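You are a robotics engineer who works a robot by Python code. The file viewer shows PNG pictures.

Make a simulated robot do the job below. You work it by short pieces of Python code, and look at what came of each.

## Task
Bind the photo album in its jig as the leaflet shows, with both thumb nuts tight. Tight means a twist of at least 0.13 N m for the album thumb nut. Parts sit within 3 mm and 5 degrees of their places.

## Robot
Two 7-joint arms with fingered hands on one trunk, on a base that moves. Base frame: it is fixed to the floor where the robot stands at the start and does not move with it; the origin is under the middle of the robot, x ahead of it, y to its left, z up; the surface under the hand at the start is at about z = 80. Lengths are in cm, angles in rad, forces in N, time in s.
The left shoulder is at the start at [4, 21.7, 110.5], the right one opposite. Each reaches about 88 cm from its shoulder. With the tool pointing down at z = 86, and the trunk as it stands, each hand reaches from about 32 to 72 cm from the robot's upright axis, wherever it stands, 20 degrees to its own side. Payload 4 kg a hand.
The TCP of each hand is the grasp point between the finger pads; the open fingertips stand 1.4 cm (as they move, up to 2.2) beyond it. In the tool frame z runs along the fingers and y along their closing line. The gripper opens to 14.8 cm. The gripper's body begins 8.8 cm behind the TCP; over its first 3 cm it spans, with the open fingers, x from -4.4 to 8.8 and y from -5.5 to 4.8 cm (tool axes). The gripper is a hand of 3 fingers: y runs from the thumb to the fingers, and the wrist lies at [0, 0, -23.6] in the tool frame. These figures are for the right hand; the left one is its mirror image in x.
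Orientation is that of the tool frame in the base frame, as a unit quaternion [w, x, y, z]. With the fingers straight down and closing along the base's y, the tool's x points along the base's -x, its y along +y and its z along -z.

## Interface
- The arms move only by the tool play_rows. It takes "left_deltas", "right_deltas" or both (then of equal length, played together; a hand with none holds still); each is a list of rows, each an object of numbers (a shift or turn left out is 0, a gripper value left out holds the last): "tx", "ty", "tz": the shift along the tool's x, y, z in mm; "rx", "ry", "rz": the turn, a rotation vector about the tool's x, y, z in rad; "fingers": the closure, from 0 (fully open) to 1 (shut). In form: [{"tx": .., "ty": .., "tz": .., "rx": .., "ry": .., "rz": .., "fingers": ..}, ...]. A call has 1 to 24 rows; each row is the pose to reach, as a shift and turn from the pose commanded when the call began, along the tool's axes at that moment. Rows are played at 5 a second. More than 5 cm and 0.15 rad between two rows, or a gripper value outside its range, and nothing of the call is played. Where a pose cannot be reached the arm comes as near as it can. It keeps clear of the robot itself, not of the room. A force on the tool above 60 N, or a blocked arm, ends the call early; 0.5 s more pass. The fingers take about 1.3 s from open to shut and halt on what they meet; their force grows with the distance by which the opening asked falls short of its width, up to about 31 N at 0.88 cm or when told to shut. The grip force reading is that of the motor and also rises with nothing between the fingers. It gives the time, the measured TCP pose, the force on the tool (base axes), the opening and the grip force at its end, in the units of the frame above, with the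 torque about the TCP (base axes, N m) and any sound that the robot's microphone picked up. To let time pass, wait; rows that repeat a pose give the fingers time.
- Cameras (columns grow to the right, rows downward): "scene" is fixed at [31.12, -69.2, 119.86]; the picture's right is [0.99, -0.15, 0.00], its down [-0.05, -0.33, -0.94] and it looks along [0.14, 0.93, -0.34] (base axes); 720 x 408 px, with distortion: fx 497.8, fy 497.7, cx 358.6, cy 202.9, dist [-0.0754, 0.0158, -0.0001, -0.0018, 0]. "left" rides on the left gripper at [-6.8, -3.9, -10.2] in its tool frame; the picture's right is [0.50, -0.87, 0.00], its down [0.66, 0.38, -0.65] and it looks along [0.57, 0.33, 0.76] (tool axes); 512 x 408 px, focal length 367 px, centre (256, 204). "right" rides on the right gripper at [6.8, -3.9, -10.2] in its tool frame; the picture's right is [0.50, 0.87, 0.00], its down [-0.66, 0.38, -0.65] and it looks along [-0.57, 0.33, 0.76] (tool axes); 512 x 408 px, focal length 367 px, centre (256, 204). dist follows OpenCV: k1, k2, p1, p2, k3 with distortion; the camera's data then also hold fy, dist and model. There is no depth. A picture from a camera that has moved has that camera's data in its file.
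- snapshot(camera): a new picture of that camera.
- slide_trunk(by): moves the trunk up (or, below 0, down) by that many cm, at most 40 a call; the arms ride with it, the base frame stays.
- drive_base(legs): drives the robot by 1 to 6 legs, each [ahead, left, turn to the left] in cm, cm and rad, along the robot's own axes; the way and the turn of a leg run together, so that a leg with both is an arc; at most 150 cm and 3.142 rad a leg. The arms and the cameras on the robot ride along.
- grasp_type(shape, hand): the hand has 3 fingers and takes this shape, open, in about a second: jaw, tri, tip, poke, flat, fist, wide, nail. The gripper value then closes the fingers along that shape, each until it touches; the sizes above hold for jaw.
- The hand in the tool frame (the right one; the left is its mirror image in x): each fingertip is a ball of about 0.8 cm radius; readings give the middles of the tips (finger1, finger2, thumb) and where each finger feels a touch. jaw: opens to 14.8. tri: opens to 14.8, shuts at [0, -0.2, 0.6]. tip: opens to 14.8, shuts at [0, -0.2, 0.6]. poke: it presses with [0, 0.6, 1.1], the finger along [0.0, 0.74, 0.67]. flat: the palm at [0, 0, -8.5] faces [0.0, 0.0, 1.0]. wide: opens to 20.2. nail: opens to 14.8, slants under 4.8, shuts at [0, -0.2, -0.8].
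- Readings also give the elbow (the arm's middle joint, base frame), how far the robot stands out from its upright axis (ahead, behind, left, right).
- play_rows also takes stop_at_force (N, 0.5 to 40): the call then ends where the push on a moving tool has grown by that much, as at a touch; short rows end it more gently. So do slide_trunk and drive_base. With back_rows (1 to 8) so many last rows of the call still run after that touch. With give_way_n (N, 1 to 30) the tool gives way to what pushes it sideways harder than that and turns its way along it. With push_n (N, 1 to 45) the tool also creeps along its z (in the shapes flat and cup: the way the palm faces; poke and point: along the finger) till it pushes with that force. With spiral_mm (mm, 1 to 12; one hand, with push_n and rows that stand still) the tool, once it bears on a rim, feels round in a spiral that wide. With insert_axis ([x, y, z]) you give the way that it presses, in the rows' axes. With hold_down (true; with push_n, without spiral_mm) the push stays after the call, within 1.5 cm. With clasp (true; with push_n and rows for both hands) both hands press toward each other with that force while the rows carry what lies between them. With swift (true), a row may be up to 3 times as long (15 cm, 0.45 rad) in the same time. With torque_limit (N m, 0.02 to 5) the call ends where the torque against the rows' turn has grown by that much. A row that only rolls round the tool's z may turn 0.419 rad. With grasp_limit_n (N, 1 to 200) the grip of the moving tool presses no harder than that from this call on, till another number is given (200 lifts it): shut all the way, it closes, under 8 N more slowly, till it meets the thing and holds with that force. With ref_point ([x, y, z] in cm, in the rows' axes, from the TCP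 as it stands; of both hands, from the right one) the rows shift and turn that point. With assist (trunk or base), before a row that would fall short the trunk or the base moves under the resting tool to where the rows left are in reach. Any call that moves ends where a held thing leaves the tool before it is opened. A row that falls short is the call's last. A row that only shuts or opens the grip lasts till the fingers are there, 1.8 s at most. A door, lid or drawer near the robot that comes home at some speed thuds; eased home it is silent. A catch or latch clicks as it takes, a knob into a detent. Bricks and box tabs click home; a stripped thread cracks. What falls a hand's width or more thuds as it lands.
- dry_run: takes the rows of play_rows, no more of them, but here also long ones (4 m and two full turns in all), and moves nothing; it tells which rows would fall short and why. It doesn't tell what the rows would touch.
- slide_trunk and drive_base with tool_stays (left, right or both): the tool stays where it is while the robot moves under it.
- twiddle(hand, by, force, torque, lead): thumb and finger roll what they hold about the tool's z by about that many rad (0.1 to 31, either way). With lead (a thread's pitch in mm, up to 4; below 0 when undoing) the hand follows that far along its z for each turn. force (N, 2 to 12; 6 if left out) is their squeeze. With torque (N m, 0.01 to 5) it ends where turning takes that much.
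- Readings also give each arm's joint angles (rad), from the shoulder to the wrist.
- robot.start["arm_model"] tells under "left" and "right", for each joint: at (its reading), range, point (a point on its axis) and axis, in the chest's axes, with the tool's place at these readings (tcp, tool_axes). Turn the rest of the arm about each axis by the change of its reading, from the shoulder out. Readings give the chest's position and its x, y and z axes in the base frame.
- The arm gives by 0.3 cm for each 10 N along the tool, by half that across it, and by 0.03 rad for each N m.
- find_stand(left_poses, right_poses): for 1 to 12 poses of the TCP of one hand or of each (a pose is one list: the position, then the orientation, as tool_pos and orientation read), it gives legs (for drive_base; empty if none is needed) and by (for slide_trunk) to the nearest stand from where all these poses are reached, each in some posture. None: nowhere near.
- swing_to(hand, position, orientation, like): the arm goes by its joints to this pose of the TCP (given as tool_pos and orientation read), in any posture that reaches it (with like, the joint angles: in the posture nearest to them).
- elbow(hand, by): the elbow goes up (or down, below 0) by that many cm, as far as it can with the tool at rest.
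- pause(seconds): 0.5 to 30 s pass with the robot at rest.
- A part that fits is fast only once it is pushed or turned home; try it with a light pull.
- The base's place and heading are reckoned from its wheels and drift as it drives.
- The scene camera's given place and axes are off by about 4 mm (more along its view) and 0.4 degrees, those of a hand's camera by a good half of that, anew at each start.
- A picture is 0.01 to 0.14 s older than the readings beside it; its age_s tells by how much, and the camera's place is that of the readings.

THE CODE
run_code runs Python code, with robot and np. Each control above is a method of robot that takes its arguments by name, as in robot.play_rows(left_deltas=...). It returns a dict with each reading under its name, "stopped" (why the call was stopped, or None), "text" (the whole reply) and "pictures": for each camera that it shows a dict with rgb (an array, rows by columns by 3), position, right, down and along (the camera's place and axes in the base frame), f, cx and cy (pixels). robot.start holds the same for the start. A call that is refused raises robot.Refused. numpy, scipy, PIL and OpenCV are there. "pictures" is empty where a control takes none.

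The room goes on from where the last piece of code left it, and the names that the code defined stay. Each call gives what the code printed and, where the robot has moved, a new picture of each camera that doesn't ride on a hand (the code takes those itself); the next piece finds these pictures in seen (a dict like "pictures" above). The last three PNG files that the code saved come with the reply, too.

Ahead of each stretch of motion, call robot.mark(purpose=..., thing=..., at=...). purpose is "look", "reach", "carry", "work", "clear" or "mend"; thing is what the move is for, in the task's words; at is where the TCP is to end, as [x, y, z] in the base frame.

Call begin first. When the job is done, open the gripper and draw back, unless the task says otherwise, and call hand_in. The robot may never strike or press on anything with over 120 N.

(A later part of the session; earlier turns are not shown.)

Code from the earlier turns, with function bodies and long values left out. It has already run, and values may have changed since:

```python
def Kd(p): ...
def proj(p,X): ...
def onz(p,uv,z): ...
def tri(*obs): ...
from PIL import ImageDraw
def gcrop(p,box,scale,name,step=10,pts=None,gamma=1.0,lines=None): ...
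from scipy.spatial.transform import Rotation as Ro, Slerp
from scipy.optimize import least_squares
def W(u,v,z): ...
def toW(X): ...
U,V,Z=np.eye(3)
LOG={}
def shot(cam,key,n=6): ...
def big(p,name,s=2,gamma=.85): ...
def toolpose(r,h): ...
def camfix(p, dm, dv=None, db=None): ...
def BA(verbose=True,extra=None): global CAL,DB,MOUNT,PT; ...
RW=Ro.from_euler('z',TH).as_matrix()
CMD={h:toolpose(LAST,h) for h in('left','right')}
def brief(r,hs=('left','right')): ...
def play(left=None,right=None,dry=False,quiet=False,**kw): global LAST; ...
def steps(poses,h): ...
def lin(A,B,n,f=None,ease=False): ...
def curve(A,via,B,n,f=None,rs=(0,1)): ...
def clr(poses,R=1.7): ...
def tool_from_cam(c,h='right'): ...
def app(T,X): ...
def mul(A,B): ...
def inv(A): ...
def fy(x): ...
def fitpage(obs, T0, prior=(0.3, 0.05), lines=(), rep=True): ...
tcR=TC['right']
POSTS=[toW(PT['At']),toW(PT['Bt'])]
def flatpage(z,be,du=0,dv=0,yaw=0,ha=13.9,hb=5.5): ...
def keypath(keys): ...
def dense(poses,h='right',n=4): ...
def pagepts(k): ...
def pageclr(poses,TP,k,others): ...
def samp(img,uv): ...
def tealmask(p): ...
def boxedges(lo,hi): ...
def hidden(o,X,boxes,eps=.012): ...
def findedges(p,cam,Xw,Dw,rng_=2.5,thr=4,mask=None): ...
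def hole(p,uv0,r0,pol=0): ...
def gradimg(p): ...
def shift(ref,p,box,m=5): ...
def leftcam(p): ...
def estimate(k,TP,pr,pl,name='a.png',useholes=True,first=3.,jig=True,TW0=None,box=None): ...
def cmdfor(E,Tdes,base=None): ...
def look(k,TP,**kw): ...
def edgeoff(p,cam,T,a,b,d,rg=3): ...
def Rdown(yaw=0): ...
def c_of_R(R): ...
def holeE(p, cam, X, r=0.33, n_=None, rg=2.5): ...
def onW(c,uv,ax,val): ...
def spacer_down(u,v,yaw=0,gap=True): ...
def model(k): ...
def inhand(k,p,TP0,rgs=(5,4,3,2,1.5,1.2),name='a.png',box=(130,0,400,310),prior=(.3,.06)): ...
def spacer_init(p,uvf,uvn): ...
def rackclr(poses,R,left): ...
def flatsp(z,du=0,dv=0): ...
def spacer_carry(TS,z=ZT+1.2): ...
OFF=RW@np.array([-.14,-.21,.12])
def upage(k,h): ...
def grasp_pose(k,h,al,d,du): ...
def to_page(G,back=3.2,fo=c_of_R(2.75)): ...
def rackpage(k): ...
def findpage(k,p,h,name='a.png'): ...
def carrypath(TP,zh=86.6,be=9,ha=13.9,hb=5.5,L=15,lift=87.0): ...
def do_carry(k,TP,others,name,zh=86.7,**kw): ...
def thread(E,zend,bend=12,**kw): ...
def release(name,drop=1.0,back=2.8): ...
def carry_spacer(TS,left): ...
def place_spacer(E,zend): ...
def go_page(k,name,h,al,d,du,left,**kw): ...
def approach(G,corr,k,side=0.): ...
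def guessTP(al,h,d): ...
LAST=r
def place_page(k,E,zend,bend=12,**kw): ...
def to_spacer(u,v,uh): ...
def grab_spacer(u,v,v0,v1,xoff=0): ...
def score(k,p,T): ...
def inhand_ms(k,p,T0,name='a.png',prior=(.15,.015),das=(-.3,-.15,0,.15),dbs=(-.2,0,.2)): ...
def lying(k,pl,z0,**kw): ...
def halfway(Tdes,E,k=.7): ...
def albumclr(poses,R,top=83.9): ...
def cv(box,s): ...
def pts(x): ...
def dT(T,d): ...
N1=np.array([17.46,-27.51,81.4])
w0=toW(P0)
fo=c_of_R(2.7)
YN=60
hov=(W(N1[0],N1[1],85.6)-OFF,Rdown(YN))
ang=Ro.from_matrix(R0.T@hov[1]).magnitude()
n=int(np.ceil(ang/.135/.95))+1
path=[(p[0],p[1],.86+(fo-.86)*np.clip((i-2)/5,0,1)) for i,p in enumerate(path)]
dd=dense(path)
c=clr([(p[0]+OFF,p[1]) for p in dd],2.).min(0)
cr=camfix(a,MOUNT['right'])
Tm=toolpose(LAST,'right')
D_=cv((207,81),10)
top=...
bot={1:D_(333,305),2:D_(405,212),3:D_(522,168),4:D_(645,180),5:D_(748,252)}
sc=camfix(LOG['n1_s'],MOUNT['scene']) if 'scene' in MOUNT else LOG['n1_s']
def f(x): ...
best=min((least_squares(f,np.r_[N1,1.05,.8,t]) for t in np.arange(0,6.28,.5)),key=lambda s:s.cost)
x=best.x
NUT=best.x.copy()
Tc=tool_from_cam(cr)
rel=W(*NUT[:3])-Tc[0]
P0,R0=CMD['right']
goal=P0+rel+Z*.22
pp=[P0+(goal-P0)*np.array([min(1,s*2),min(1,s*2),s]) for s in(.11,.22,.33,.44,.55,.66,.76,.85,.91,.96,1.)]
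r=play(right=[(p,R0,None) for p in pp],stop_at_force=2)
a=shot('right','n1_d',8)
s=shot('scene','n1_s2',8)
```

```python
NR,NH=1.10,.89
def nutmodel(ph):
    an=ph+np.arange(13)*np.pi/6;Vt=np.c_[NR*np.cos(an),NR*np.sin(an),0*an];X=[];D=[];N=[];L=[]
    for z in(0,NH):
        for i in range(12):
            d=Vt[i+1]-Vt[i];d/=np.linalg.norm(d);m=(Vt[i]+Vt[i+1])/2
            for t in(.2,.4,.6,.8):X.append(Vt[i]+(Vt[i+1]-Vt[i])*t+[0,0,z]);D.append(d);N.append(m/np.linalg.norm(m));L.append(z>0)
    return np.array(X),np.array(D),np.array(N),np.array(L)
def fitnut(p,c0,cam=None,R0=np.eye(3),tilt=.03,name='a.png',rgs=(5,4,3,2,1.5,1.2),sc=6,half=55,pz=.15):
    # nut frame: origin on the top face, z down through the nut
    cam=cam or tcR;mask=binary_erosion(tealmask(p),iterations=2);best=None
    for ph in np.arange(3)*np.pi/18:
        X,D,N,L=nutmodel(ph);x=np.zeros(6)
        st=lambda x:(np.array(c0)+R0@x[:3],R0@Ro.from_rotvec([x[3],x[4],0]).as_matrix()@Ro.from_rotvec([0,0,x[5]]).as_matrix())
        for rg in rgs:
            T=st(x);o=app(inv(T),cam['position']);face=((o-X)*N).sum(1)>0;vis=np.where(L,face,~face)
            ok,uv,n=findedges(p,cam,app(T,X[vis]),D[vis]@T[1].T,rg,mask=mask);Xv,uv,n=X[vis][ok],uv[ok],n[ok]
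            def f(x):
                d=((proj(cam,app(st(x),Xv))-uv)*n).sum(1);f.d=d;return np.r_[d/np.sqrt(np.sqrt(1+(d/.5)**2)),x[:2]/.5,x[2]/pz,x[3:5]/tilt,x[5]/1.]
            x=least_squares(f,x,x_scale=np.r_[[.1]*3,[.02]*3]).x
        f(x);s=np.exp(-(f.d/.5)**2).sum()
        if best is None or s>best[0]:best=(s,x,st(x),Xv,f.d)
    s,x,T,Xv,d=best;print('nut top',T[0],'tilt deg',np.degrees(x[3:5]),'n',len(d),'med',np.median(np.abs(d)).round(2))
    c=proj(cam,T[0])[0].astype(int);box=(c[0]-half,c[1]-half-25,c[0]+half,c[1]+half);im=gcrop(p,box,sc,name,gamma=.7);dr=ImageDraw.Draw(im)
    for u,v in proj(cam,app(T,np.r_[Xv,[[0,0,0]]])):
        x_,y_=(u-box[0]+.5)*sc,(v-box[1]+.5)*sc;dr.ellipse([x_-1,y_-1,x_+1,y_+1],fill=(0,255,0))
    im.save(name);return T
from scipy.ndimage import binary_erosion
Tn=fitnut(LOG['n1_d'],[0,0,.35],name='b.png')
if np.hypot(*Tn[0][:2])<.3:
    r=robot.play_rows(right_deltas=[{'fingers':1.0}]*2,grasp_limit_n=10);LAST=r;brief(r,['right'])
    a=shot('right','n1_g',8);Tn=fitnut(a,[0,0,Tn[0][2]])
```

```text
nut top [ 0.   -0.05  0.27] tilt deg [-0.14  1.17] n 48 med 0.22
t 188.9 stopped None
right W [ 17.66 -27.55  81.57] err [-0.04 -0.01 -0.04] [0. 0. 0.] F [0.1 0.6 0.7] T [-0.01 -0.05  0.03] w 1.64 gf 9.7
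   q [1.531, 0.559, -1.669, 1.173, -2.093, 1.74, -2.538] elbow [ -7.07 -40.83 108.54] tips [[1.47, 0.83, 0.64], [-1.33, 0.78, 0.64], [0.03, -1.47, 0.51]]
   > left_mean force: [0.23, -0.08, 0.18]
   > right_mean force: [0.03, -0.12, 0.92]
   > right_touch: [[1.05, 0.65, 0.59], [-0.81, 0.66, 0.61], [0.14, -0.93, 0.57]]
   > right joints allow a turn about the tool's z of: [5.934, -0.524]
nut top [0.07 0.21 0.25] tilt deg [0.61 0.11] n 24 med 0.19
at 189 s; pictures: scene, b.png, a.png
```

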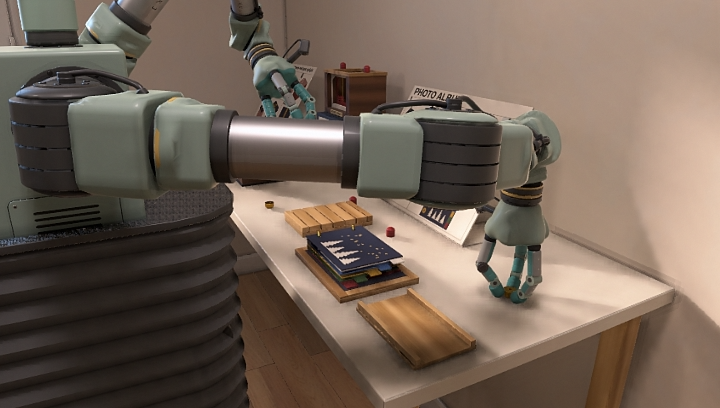

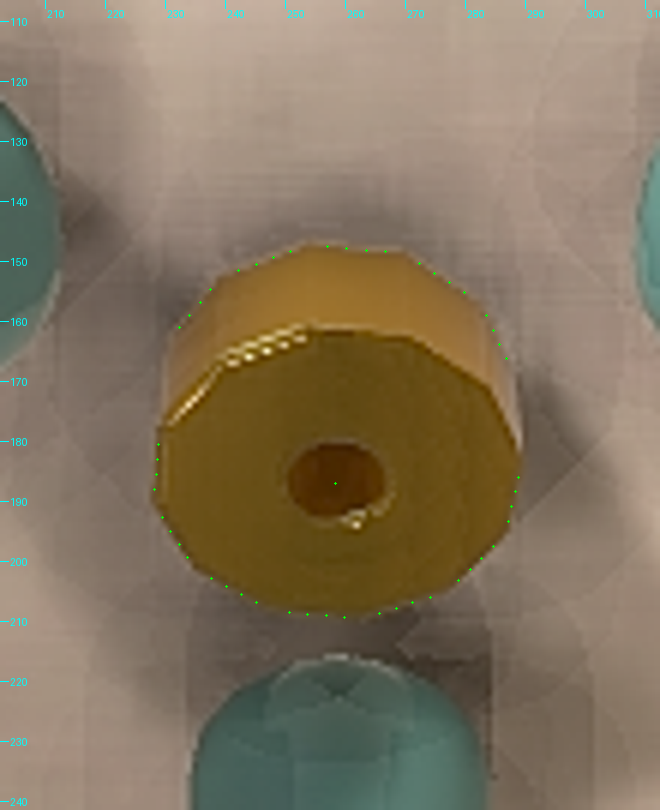

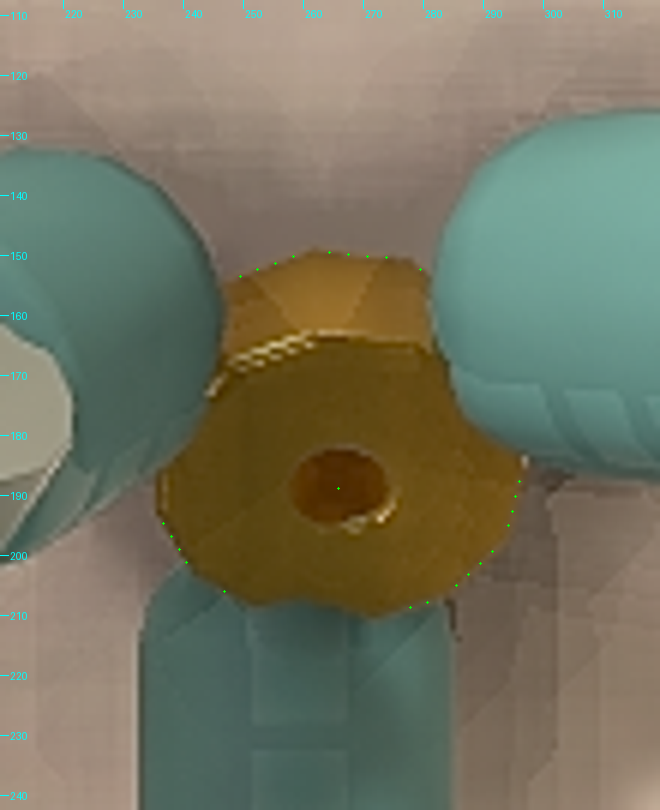

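```python
NT=Tn[0].copy()
def overpost(i,ztip,yaw,nt,post=None):
    R=Rdown(yaw);post=POSTS[i] if post is None else post
    return (W(*post)-R@np.array([nt[0],nt[1],ztip]),R)
P0,R0=CMD['right'];w0=toW(P0);YB=116
Pe,Re=overpost(1,3.4,YB,NT);Pe=Pe-OFF;we=toW(Pe)
up=[(P0+Z*.6,R0,None),(P0+Z*1.6,R0,None)]
path=up+curve(up[-1],[W(w0[0],w0[1],91),W(we[0]+2,we[1]-4,92),W(we[0],we[1],we[2]+.5)],(Pe,Re),14,None,(0.05,.92))
dd=dense(path);c=clr([(p[0]+OFF,p[1]) for p in dd[8:]],1.7).min(0);ac=albumclr(dd,1.7,84.1).min();print(steps(path,'right'),c,ac)
r=play(right=path,dry=True)
if 'every row' in r['text'] and c.min()>.8 and ac>1:
    robot.mark(purpose='carry',thing='thumb nut',at=[float(x) for x in W(POSTS[1][0],POSTS[1][1],86.2)])
    r=play(right=path)
    a=shot('right','n1_p',8);big(a,'a.png');Tn=fitnut(a,NT,name='b.png');b=shot('left','n1_pl');big(b,'c.png')
```

```text
(np.float64(3.6724821911963317), 0.08068470349326756) [2.2  5.63 8.38 1.95] 3.0258212695924045
every row is in reach
right fingertips at the last pose, as now bent (base frame): [[43.1, 18.5, 87.7], [45.1, 16.4, 87.7], [42.5, 15.8, 87.8]]
t 193.3 stopped None
right W [ 3.14 -0.11 88.34] err [-0.22  0.02 -0.15] [-0.08 -0.09  0.02] F [-0.15  0.79  0.  ] T [-0.02  0.02 -0.01] w 1.69 gf 10.3
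   q [1.667, 0.175, -1.649, 1.653, -2.058, 1.815, -2.698] elbow [ -3.19 -27.24 113.91] tips [[1.47, 0.83, 0.64], [-1.32, 0.89, 0.54], [0.03, -1.47, 0.51]]
   > right_touch: [[1.11, 0.54, 0.51], [-0.86, 0.64, 0.47], [0.11, -0.82, 0.48]]
   > right joints allow a turn about the tool's z of: [6.109, -0.349]
nut top [0.17 0.21 0.13] tilt deg [-0.06 -0.3 ] n 24 med 0.3
at 193 s; pictures: scene, a.png, b.png, c.png
```

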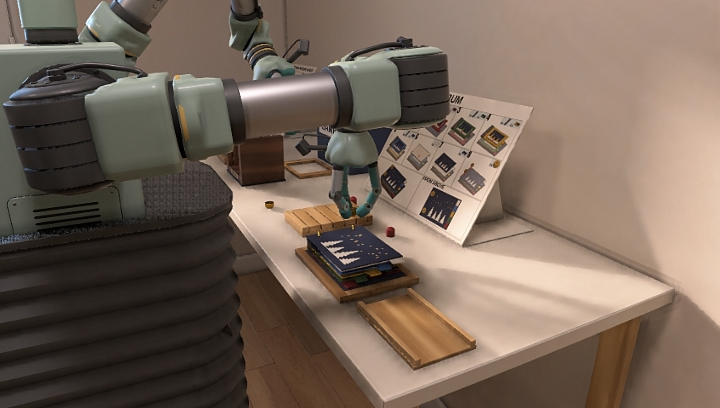

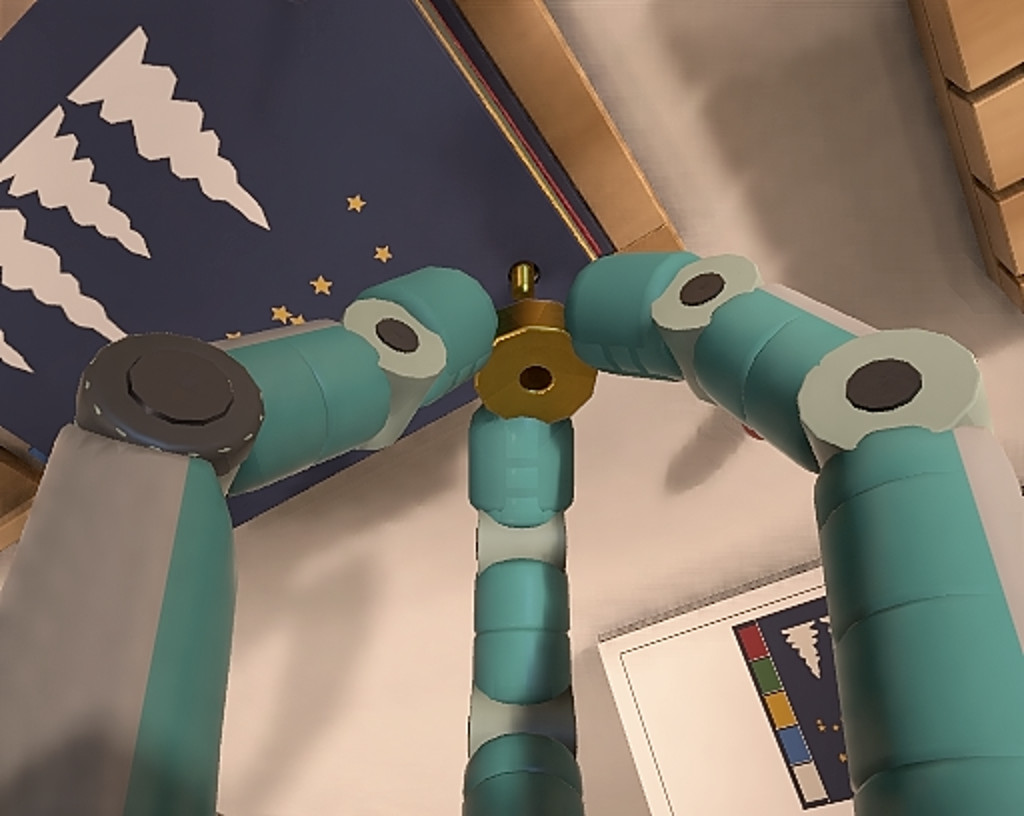

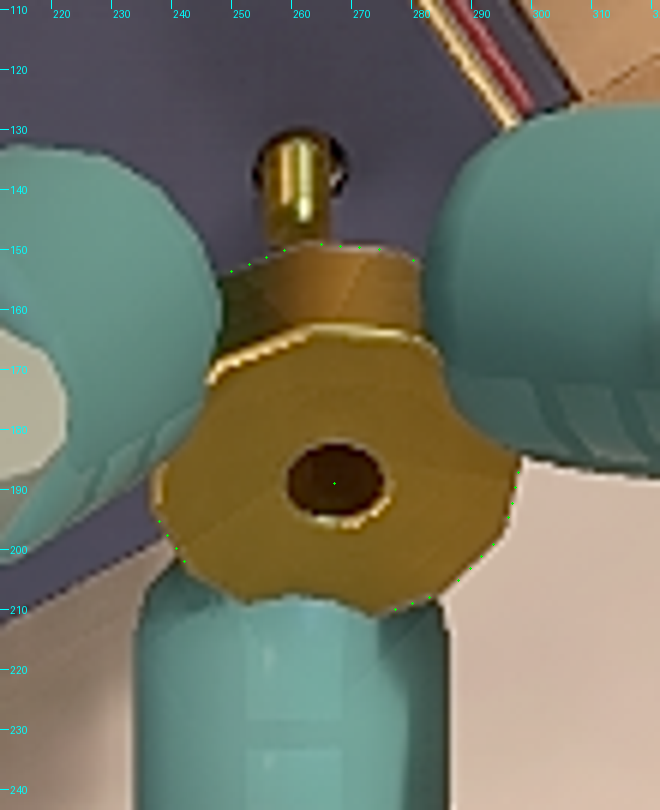

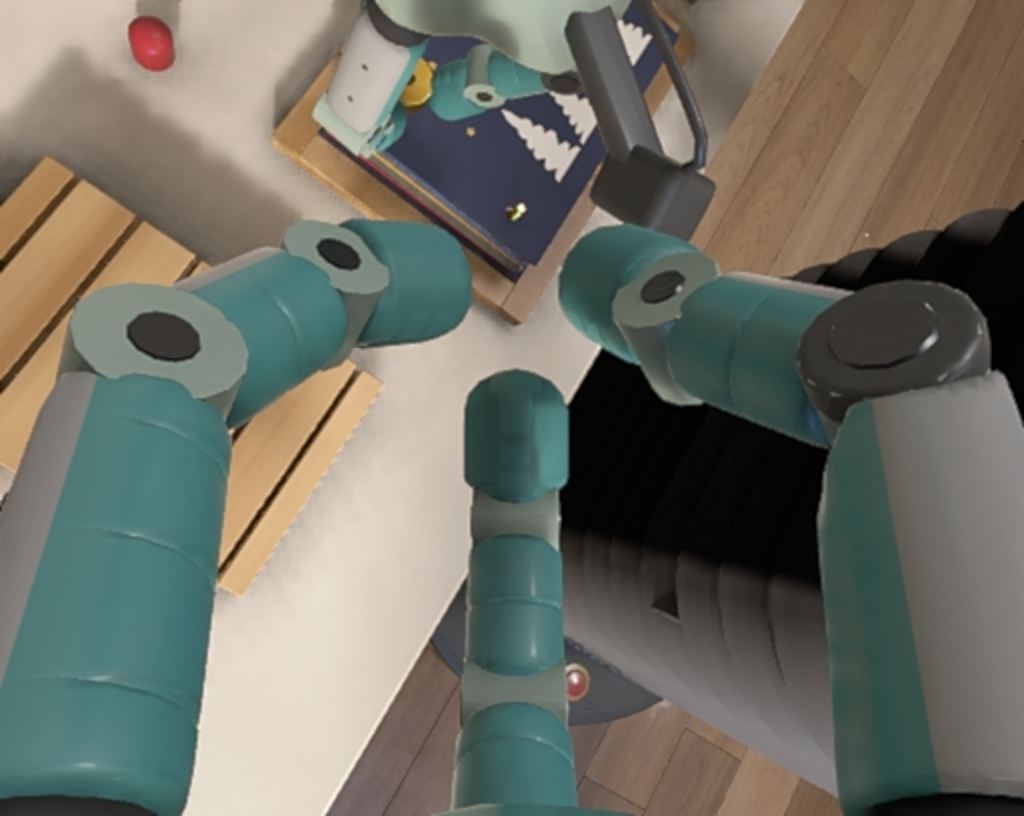

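```python
a=LOG['n1_p'];b=LOG['n1_pl'];cr=camfix(a,MOUNT['right']);Tc=tool_from_cam(cr);print('tool cam',toW(Tc[0]),'read',toW(toolpose(LAST,'right')[0]))
Tn=fitnut(a,NT,name='tmp.jpg',pz=.02)
print('nut by cam in W',toW(app(Tc,Tn[0])))
print('post proj',proj(cr,[W(*POSTS[1]),W(*POSTS[1][:2],84.07)]))
gcrop(a,(240,120,285,160),20,'a.png',gamma=.6,lines=[proj(cr,[W(POSTS[1][0]+.25*np.cos(t),POSTS[1][1]+.25*np.sin(t),84.07) for t in np.linspace(0,6.29,25)])])
cl,d_=leftcam(b);print(d_);Tw=mul(Tc,Tn)
gcrop(b,(185,20,235,70),18,'b.png',gamma=.8,lines=[proj(cl,app(Tw,[[r_*np.cos(t),r_*np.sin(t),z] for t in np.linspace(0,6.29,25)])) for r_,z in((1.08,0),(.3,0),(1.08,NH))])
s=shot('scene','n1_s3',8);sc=camfix(s,MOUNT['scene'])
gcrop(s,(310,195,385,245),14,'c.png',gamma=.8,pts=list(proj(sc,[W(*POSTS[0]),W(*POSTS[1]),Tw[0]])),lines=[proj(sc,app(Tw,[[r_*np.cos(t),r_*np.sin(t),z] for t in np.linspace(0,6.29,25)])) for r_,z in((1.08,0),(1.08,NH))])
```

```text
tool cam [ 3.09 -0.16 88.49] read [ 3.14 -0.11 88.34]
nut top [0.08 0.27 0.25] tilt deg [-0.22 -0.51] n 24 med 0.25
nut by cam in W [ 3.3   0.03 88.24]
post proj [[262.38 147.88]
 [262.02 134.14]]
[ 0.12 -0.5 ]
at 193 s; pictures: a.png, b.png, c.png
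```

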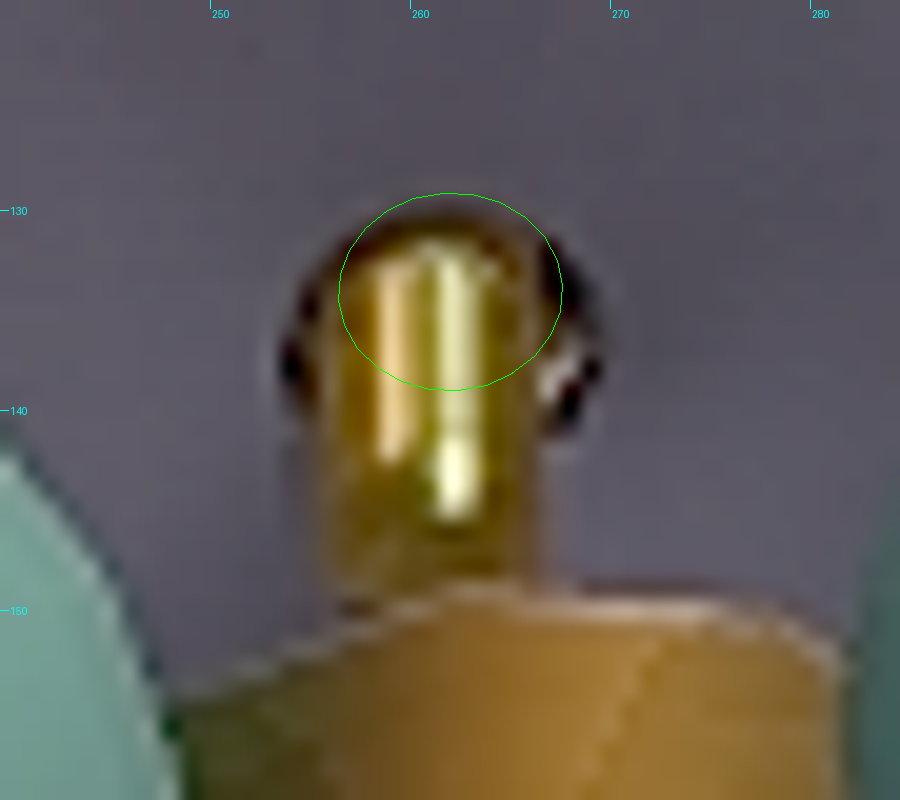

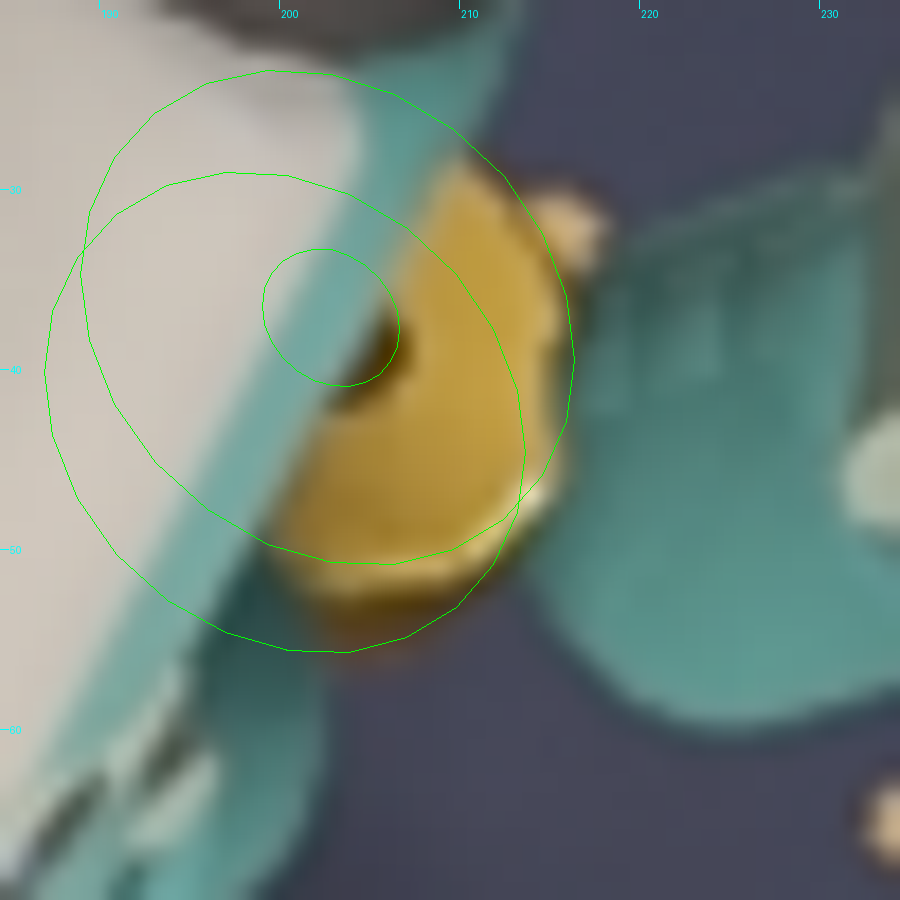

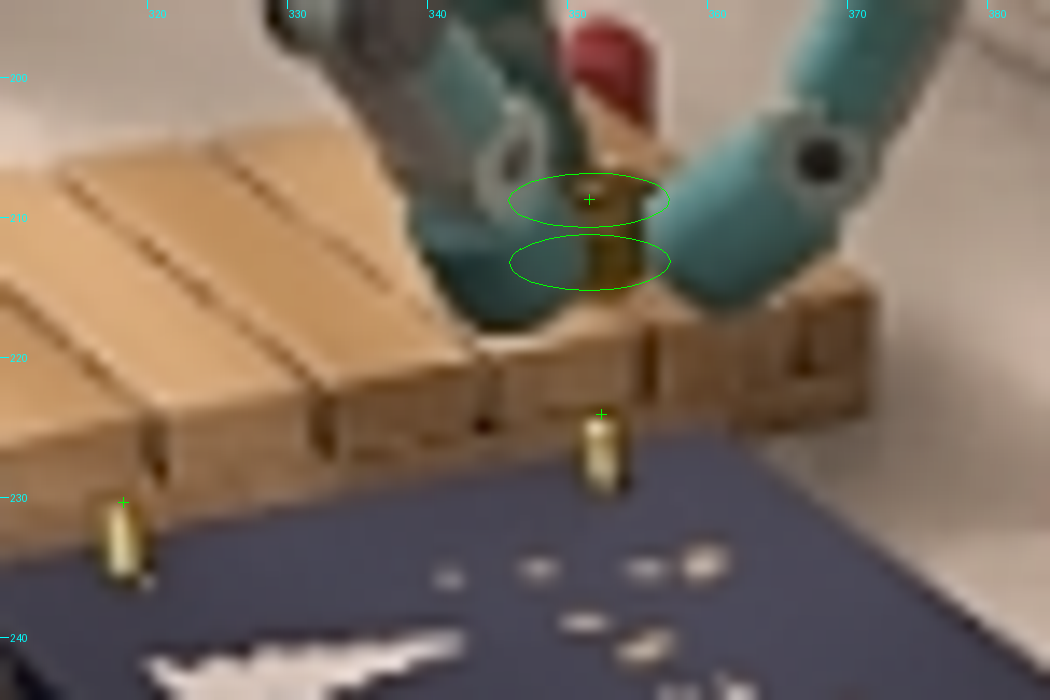

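```python
for dz in(0,-.08,-.15):
    Pb=onz(cr,(261.0,135.8),84.07-dz);nut=app(Tc,Tn[0])
    print(dz,'right: post-nut',((Pb-nut)@RW)[:2],' left: post-nut',np.array(POSTS[1][:2])-toW(onz(cl,(203.1,38.5),nut[2]+dz))[:2])
print('tool tilt',RW.T@Tc[1][:,2],RW.T@toolpose(LAST,'right')[1][:,2])
# stars on the cover as landmarks
def blob(p,uv,r=7):
    u,v=int(round(uv[0])),int(round(uv[1]));A=p['f32'][v-r:v+r+1,u-r:u+r+1];w=np.clip(A[...,0]-np.median(A[[0,-1]][...,0])-25,0,None)
    yy,xx=np.mgrid[-r:r+1,-r:r+1];return np.array([u+(w*xx).sum()/w.sum(),v+(w*yy).sum()/w.sum()])
STR=[blob(a,blob(a,np.array(q)/2)) for q in((357,203),(383,254),(321,286))];print(STR)
b0=LOG['rell_k'];c0,_=leftcam(b0);E_=cv((120,0),5);STL=[blob(b0,E_(*q),4) for q in((572,333),(528,278),(492,206))]
STW=[onz(c0,q,84.07) for q in STL]
for X,q in zip(STW,STR):print(toW(X),toW(onz(cr,q,84.07)),tri((c0,proj(c0,X)[0]),(cr,q))[0][2])
```

```text
0 right: post-nut [ 0.12 -0.29]  left: post-nut [ 0.15 -0.29]
-0.08 right: post-nut [ 0.08 -0.27]  left: post-nut [ 0.14 -0.24]
-0.15 right: post-nut [ 0.05 -0.25]  left: post-nut [ 0.13 -0.2 ]
tool tilt [ 0. -0. -1.] [ 0. -0. -1.]
[array([177.46, 101.24]), array([190.99, 126.47]), array([160.39, 142.36])]
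[ 0.09 -2.19 84.07] [ 0.09 -2.24 84.07] 83.9995589847364
[ 1.29 -2.49 84.07] [ 1.3  -2.55 84.07] 84.05767518726607
[ 2.54 -3.18 84.07] [ 1.14 -4.22 84.07] 78.30635411544955
at 193 s; pictures: none, as the robot has not moved
```

```python
NT=Tn[0].copy()
# landmarks in the frame of the post, from this picture (tool height 88.41)
LM=[onz(cr,q,84.15)-onz(cr,(261.0,135.8),84.15) for q in STR]
P0,R0=CMD['right'];goal=(P0+RW@np.array([.11,-.26,-1.3]),R0)
r=play(right=lin(CMD['right'],goal,4,ease=True))
def starfix(p,LM,postbase,r=8):
    c=camfix(p,MOUNT['right']);X=np.array([postbase+l for l in LM]);uv=np.array([blob(p,blob(p,q,r),r) for q in proj(c,X)])
    def f(x):return np.r_[(proj(c,X+x)-uv).ravel()/.15,x[2]/.06]
    s=least_squares(f,np.zeros(3));print('stars',uv.round(1).tolist(),s.fun.round(1),s.x@RW);return c,postbase+s.x
a=shot('right','n1_q',8);b=shot('left','n1_ql',8)
c,pb=starfix(a,LM,W(*POSTS[1][:2],84.07));Tc=tool_from_cam(c);Tn=fitnut(a,NT,name='a.png',pz=.02)
nut=app(Tc,Tn[0]);print('post-nut',(pb-nut)@RW,'tool',toW(Tc[0]))
cl,d_=leftcam(b);Tw=mul(Tc,Tn)
gcrop(b,(180,25,230,75),18,'b.png',gamma=.8,lines=[proj(cl,[W(POSTS[1][0]+r_*np.cos(t),POSTS[1][1]+r_*np.sin(t),84.07+(nut-pb)[2]-z) for t in np.linspace(0,6.29,25)]) for r_,z in((1.08,0),(.3,0),(1.08,NH))])
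```

```text
t 194.7 stopped None
right W [ 3.29 -0.42 87.04] err [-0.17 -0.03 -0.15] [-0.08 -0.09  0.02] F [-0.32 -0.31 -0.5 ] T [-0.   -0.01 -0.01] w 1.68 gf 9.9
   q [1.646, 0.18, -1.663, 1.655, -2.072, 1.794, -2.691] elbow [ -3.06 -27.54 113.33] tips [[1.48, 0.92, 0.48], [-1.37, 0.73, 0.41], [0.08, -1.41, 0.59]]
   > right_touch: [[1.01, 0.61, 0.48], [-0.84, 0.65, 0.52], [0.09, -0.94, 0.51]]
   > right joints allow a turn about the tool's z of: [6.109, -0.349]
stars [[175.1, 110.1], [189.7, 136.8], [157.0, 154.5]] [ 0.2  1.1  1.   2.5 -1.3 -3.9  1.8] [ 0.08 -0.07  0.11]
nut top [0.05 0.25 0.24] tilt deg [-0.41 -0.49] n 23 med 0.23
post-nut [-0.04  0.06 -2.73] tool [ 3.29 -0.47 87.15]
at 195 s; pictures: scene, a.png, b.png
```

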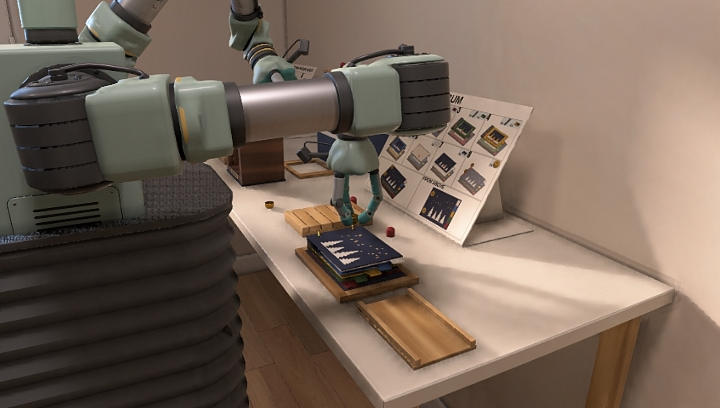

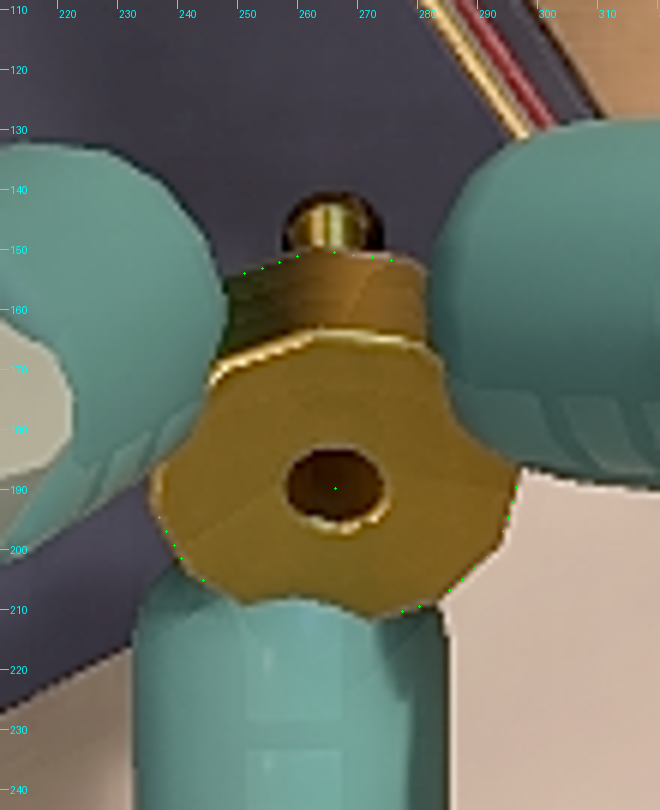

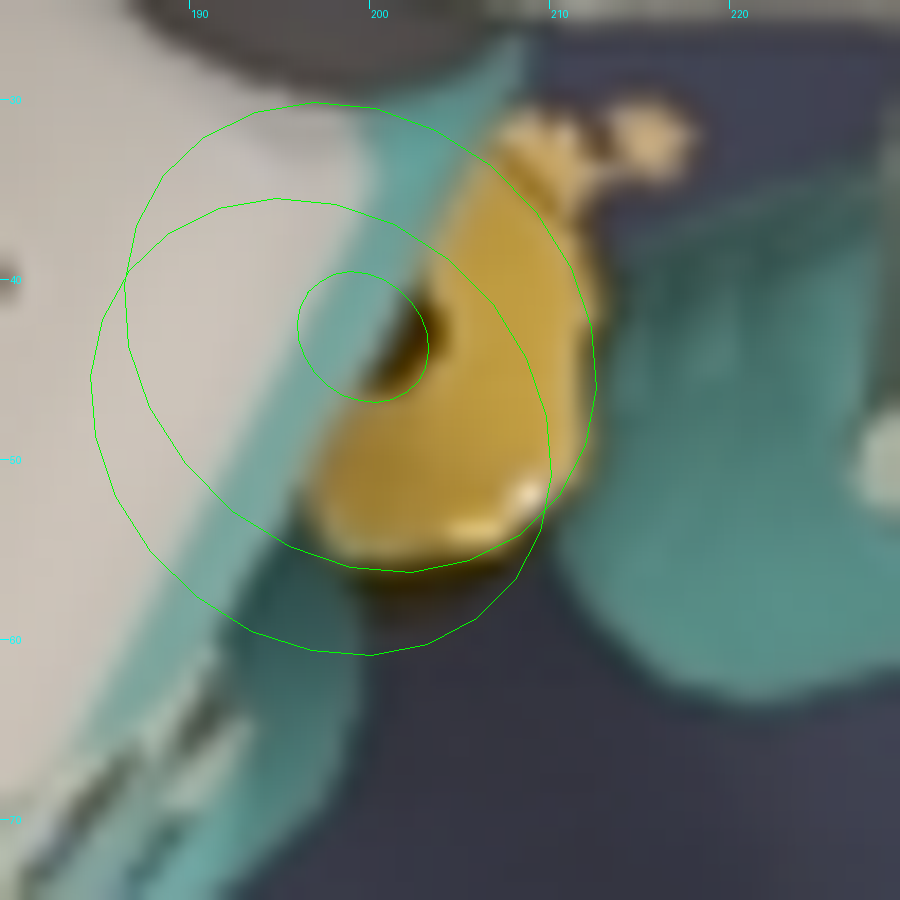

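```python
P0,R0=CMD['right'];CB0=(P0.copy(),R0.copy());z0=toW(toolpose(LAST,'right')[0])[2]
r=play(right=lin(CMD['right'],(P0+RW@np.array([-.01,.04,-1.15]),R0),8),stop_at_force=2.5)
print('went down',z0-toW(toolpose(r,'right')[0])[2])
a=shot('right','n1_r',8);c,pb=starfix(a,LM[:2],W(*POSTS[1][:2],84.07));Tc=tool_from_cam(c);Tn=fitnut(a,NT,name='a.png',pz=.02)
nut=app(Tc,Tn[0]);print('post-nut',(pb-nut)@RW,'tool',toW(Tc[0]))
s=shot('scene','n1_s4',8);gcrop(s,(310,200,385,250),14,'c.png',gamma=.8)
```

```text
t 196.7 stopped None
right W [ 3.27 -0.43 86.04] err [-0.18 -0.08  0.  ] [-0.08 -0.09  0.02] F [ 0.28 -0.1   0.5 ] T [-0.   -0.03  0.01] w 1.78 gf 9.9
   q [1.625, 0.18, -1.674, 1.656, -2.082, 1.778, -2.679] elbow [ -3.24 -27.39 112.15] tips [[1.48, 0.92, 0.48], [-1.37, 0.73, 0.41], [-0.03, -1.42, 0.46]]
   > right_touch: [[0.93, 0.7, 0.45], [-0.69, 0.71, 0.48], [0.1, -0.86, 0.48]]
   > right joints allow a turn about the tool's z of: [6.109, -0.349]
went down 1.0
stars [[169.1, 125.5], [185.3, 155.4]] [-0.4  5.6  0.5 -6.3  5.5] [0.02 0.03 0.33]
nut top [0.03 0.28 0.25] tilt deg [-0.26 -0.37] n 22 med 0.32
post-nut [-0.14  0.14 -1.33] tool [ 3.29 -0.45 85.98]
at 197 s; pictures: scene, a.png, c.png
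```

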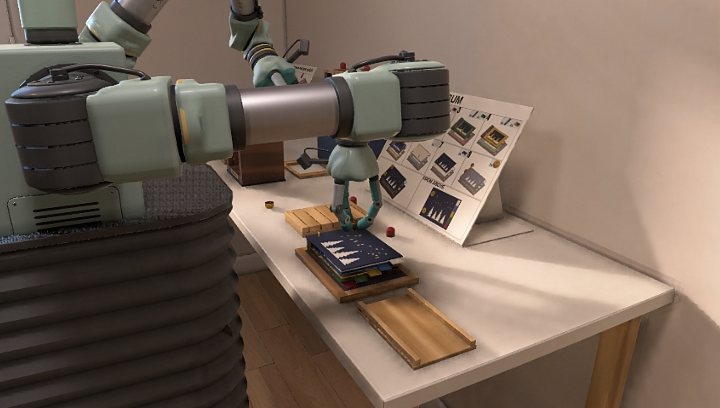

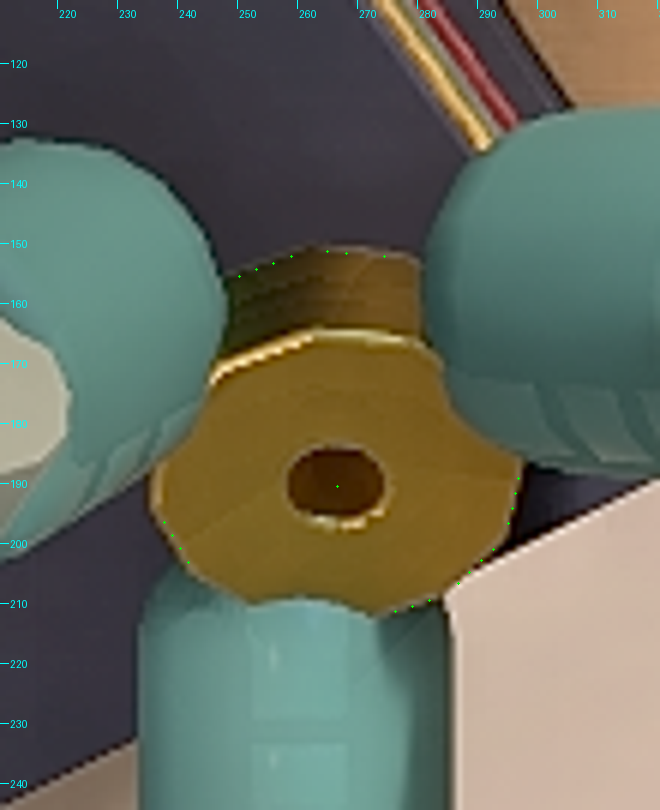

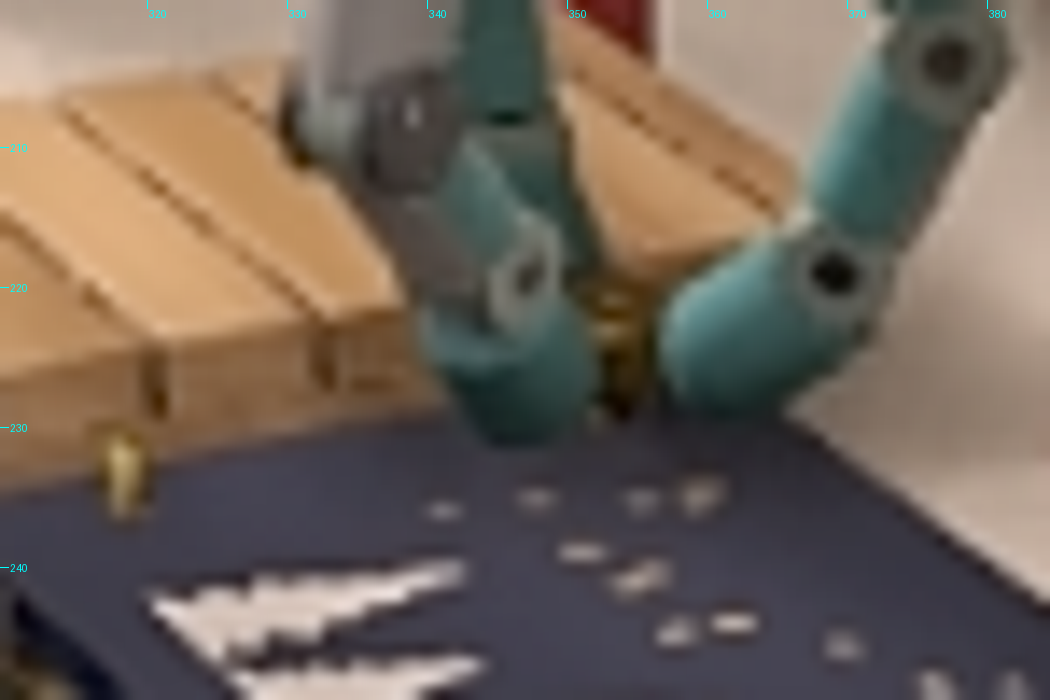

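```python
P0,R0=CMD['right'];z0=toW(toolpose(LAST,'right')[0])[2]
r=play(right=lin(CMD['right'],(P0-Z*.5,R0),6)+[(P0-Z*.5,R0,None)],stop_at_force=2.5)
print('went down',z0-toW(toolpose(r,'right')[0])[2])
a=shot('right','n1_t',8);big(a,'b.png');Tn=fitnut(a,NT,name='a.png',pz=.1)
s=shot('scene','n1_s5',8);gcrop(s,(310,200,385,250),14,'c.png',gamma=.8)
```

```text
t 198.0 stopped stopped in row 4 (right hand): the force on the tool changed by as much as was asked; the commanded pose now lies on the row's line, as far along as the tool got
right W [ 3.25 -0.43 86.02] err [0. 0. 0.] [0. 0. 0.] F [ 1.32 -0.77  1.7 ] T [ 0.02  0.02 -0.01] w 1.77 gf 9.7
   q [1.625, 0.18, -1.674, 1.658, -2.082, 1.775, -2.677] elbow [ -3.24 -27.39 112.15] tips [[1.48, 0.92, 0.48], [-1.37, 0.73, 0.41], [-0.03, -1.42, 0.46]]
   > right_touch: [[1.03, 0.58, 0.54], [-0.86, 0.69, 0.54], [0.15, -0.85, 0.5]]
   > right joints allow a turn about the tool's z of: [6.109, -0.349]
   > stopped in row 4 (right hand): the force on the tool changed by as much as was asked; the commanded pose now lies on the row's line, as far along as the tool got
went down 0.020000000000010232
nut top [0.08 0.27 0.15] tilt deg [-0.14 -0.22] n 22 med 0.2
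at 198 s; pictures: scene, b.png, a.png, c.png
```

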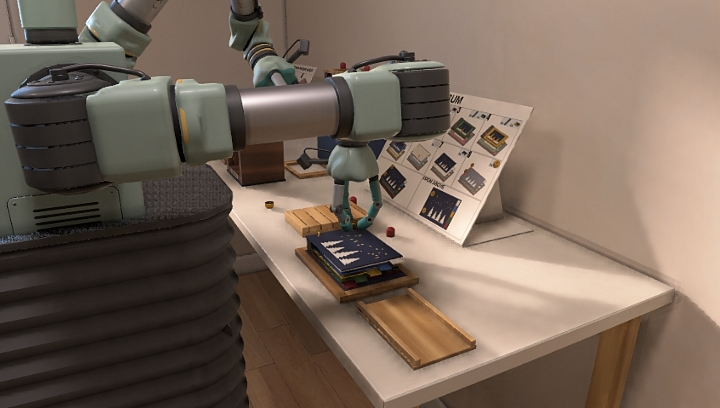

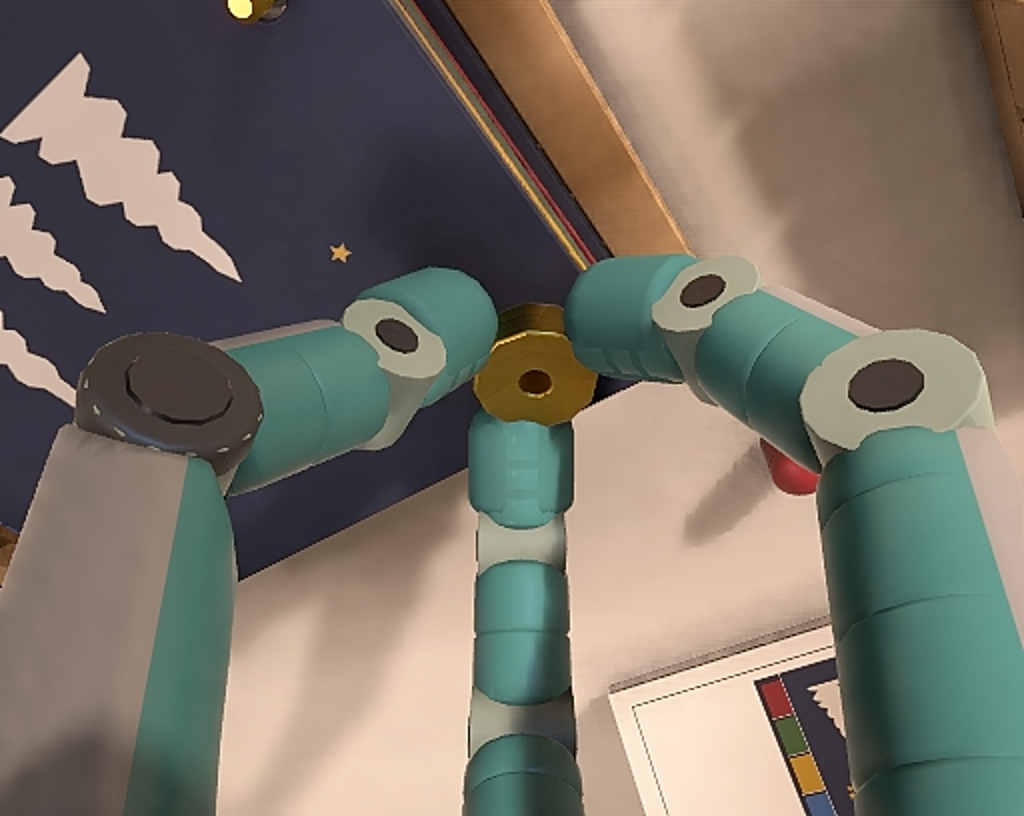

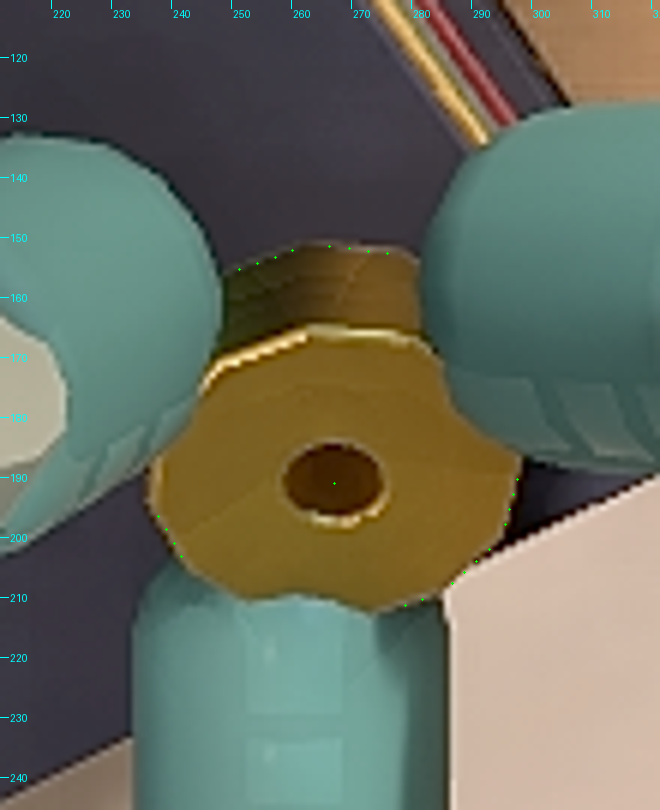

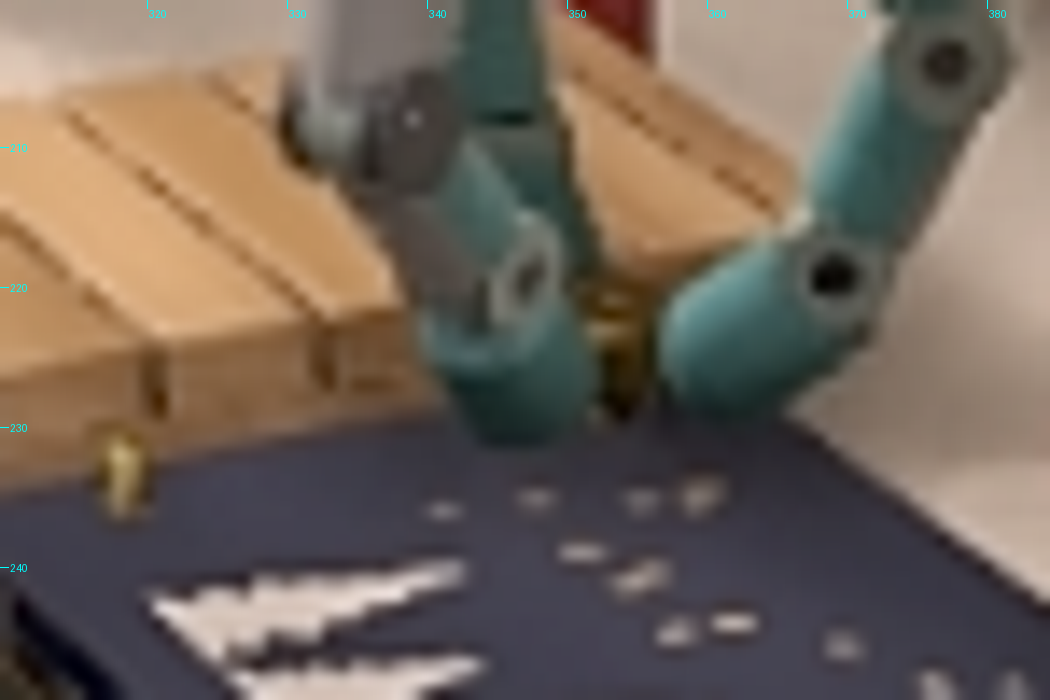

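```python
robot.mark(purpose='work',thing='thumb nut',at=[float(x) for x in W(POSTS[1][0],POSTS[1][1],85.8)])
def yawof(R):
    x=RW.T@R[:,0];return np.degrees(np.arctan2(x[1],x[0]))
def rep(r):
    global LAST
    LAST=r;P,R=toolpose(r,'right');CMD['right']=(P,R)
    print('t',r['time_s'],'z',toW(P),'q7',r['right_joint angles'][6],'F',RW.T@np.array(r['right_ft_force']),'T',RW.T@np.array(r['right_torque']),'w',r['right_width'],'gf',r['right_finger_force'],r['right_fingertips'])
    for l in r['text'].split('\n'):
        if l.startswith(('stopped','right_touch','sound','right_mean','right joints')) or 'hear' in l or 'push' in l or 'torque against' in l or ':' not in l:print('   >',l)
ref=[float(NT[0]+.02),float(NT[1]),0.]
rows=[{'rz':float(x)} for x in np.r_[.12,.36,np.linspace(.66,5.4,16)]]
try:
    r=robot.play_rows(right_deltas=rows,ref_point=ref,push_n=3,torque_limit=.1);rep(r);print(r['text'])
except robot.Refused as e:print('refused',e)
```

```text
t 202.2 z [ 3.65 -0.47 85.74] q7 2.201 F [-0.54  0.29  2.8 ] T [-0.01 -0.01  0.02] w 1.68 gf 9.8 [[1.48, 0.92, 0.48], [-1.37, 0.73, 0.41], [0.07, -1.28, 0.48]]
   > right_touch: [[0.98, 0.72, 0.51], [-0.87, 0.69, 0.46], [0.21, -0.77, 0.54]]
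   > right joints allow a turn about the tool's z of: [0.698, -5.76]
time_s: 202.2
left_tool_pos: [34.27, 26.11, 103.6]
left_orientation: [0.215, 0.002, 0.913, -0.347]
left_ft_force: [-0.3, 0.8, -0.2]
left_torque: [-0.03, 0.01, 0.03]
left_width: 1.85
left_finger_force: 0.2
left_shape: jaw
left_fingertips: [[-1.53, 0.9, 0.63], [1.38, 0.89, 0.65], [0.0, -1.82, 0.59]]
left_joint angles: [2.534, -0.284, 2.494, 2.224, 0.777, 1.805, 2.431]
left_elbow: [21.0, 20.75, 138.49]
right_tool_pos: [44.11, 16.69, 85.74]
right_orientation: [0.002, -0.045, 0.999, 0.001]
right_ft_force: [-0.6, 0.1, 2.8]
right_torque: [-0.01, -0.01, 0.02]
right_width: 1.68
right_finger_force: 9.8
right_shape: jaw
right_fingertips: [[1.48, 0.92, 0.48], [-1.37, 0.73, 0.41], [0.07, -1.28, 0.48]]
right_touch: [[0.98, 0.72, 0.51], [-0.87, 0.69, 0.46], [0.21, -0.77, 0.54]]
right_joint angles: [1.257, 0.126, -1.166, 1.649, -2.882, 2.517, 2.201]
right_elbow: [44.97, -9.95, 100.5]
right joints allow a turn about the tool's z of: [0.698, -5.76]
trunk travel left (down, up): [-27.7, 22.9]
robot x, y, heading: [0.02, 0.16, 0.322]
stands out: [52.8, 27.6, 36.9, 29.9]
chest position: [0.41, 0.01, 110.56]
chest axes: [[0.9489, 0.3154, -0.004], [-0.3154, 0.9489, -0.0004], [0.0037, 0.0016, 1.0]]
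at 202 s; pictures: scene
```

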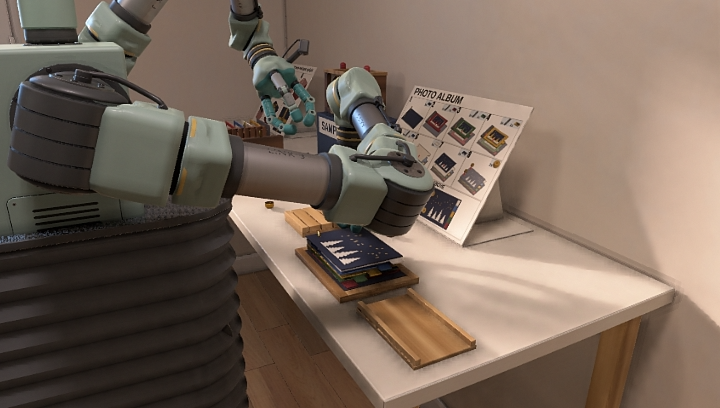

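```python
a=shot('right','n1_u',8);big(a,'b.png');Tn=fitnut(a,NT,name='a.png',pz=.05)
b=shot('left','n1_ul',8);gcrop(b,(120,0,400,175),5,'c.png',gamma=.8);print(leftcam(b)[1])
Tc=tool_from_cam(camfix(a,MOUNT['right']));print(toW(app(Tc,Tn[0])))
```

```text
nut top [0.02 0.33 0.22] tilt deg [ 0.13 -0.47] n 22 med 0.22
[ 0.   -0.69]
[ 3.48 -0.18 85.66]
at 202 s; pictures: b.png, a.png, c.png
```

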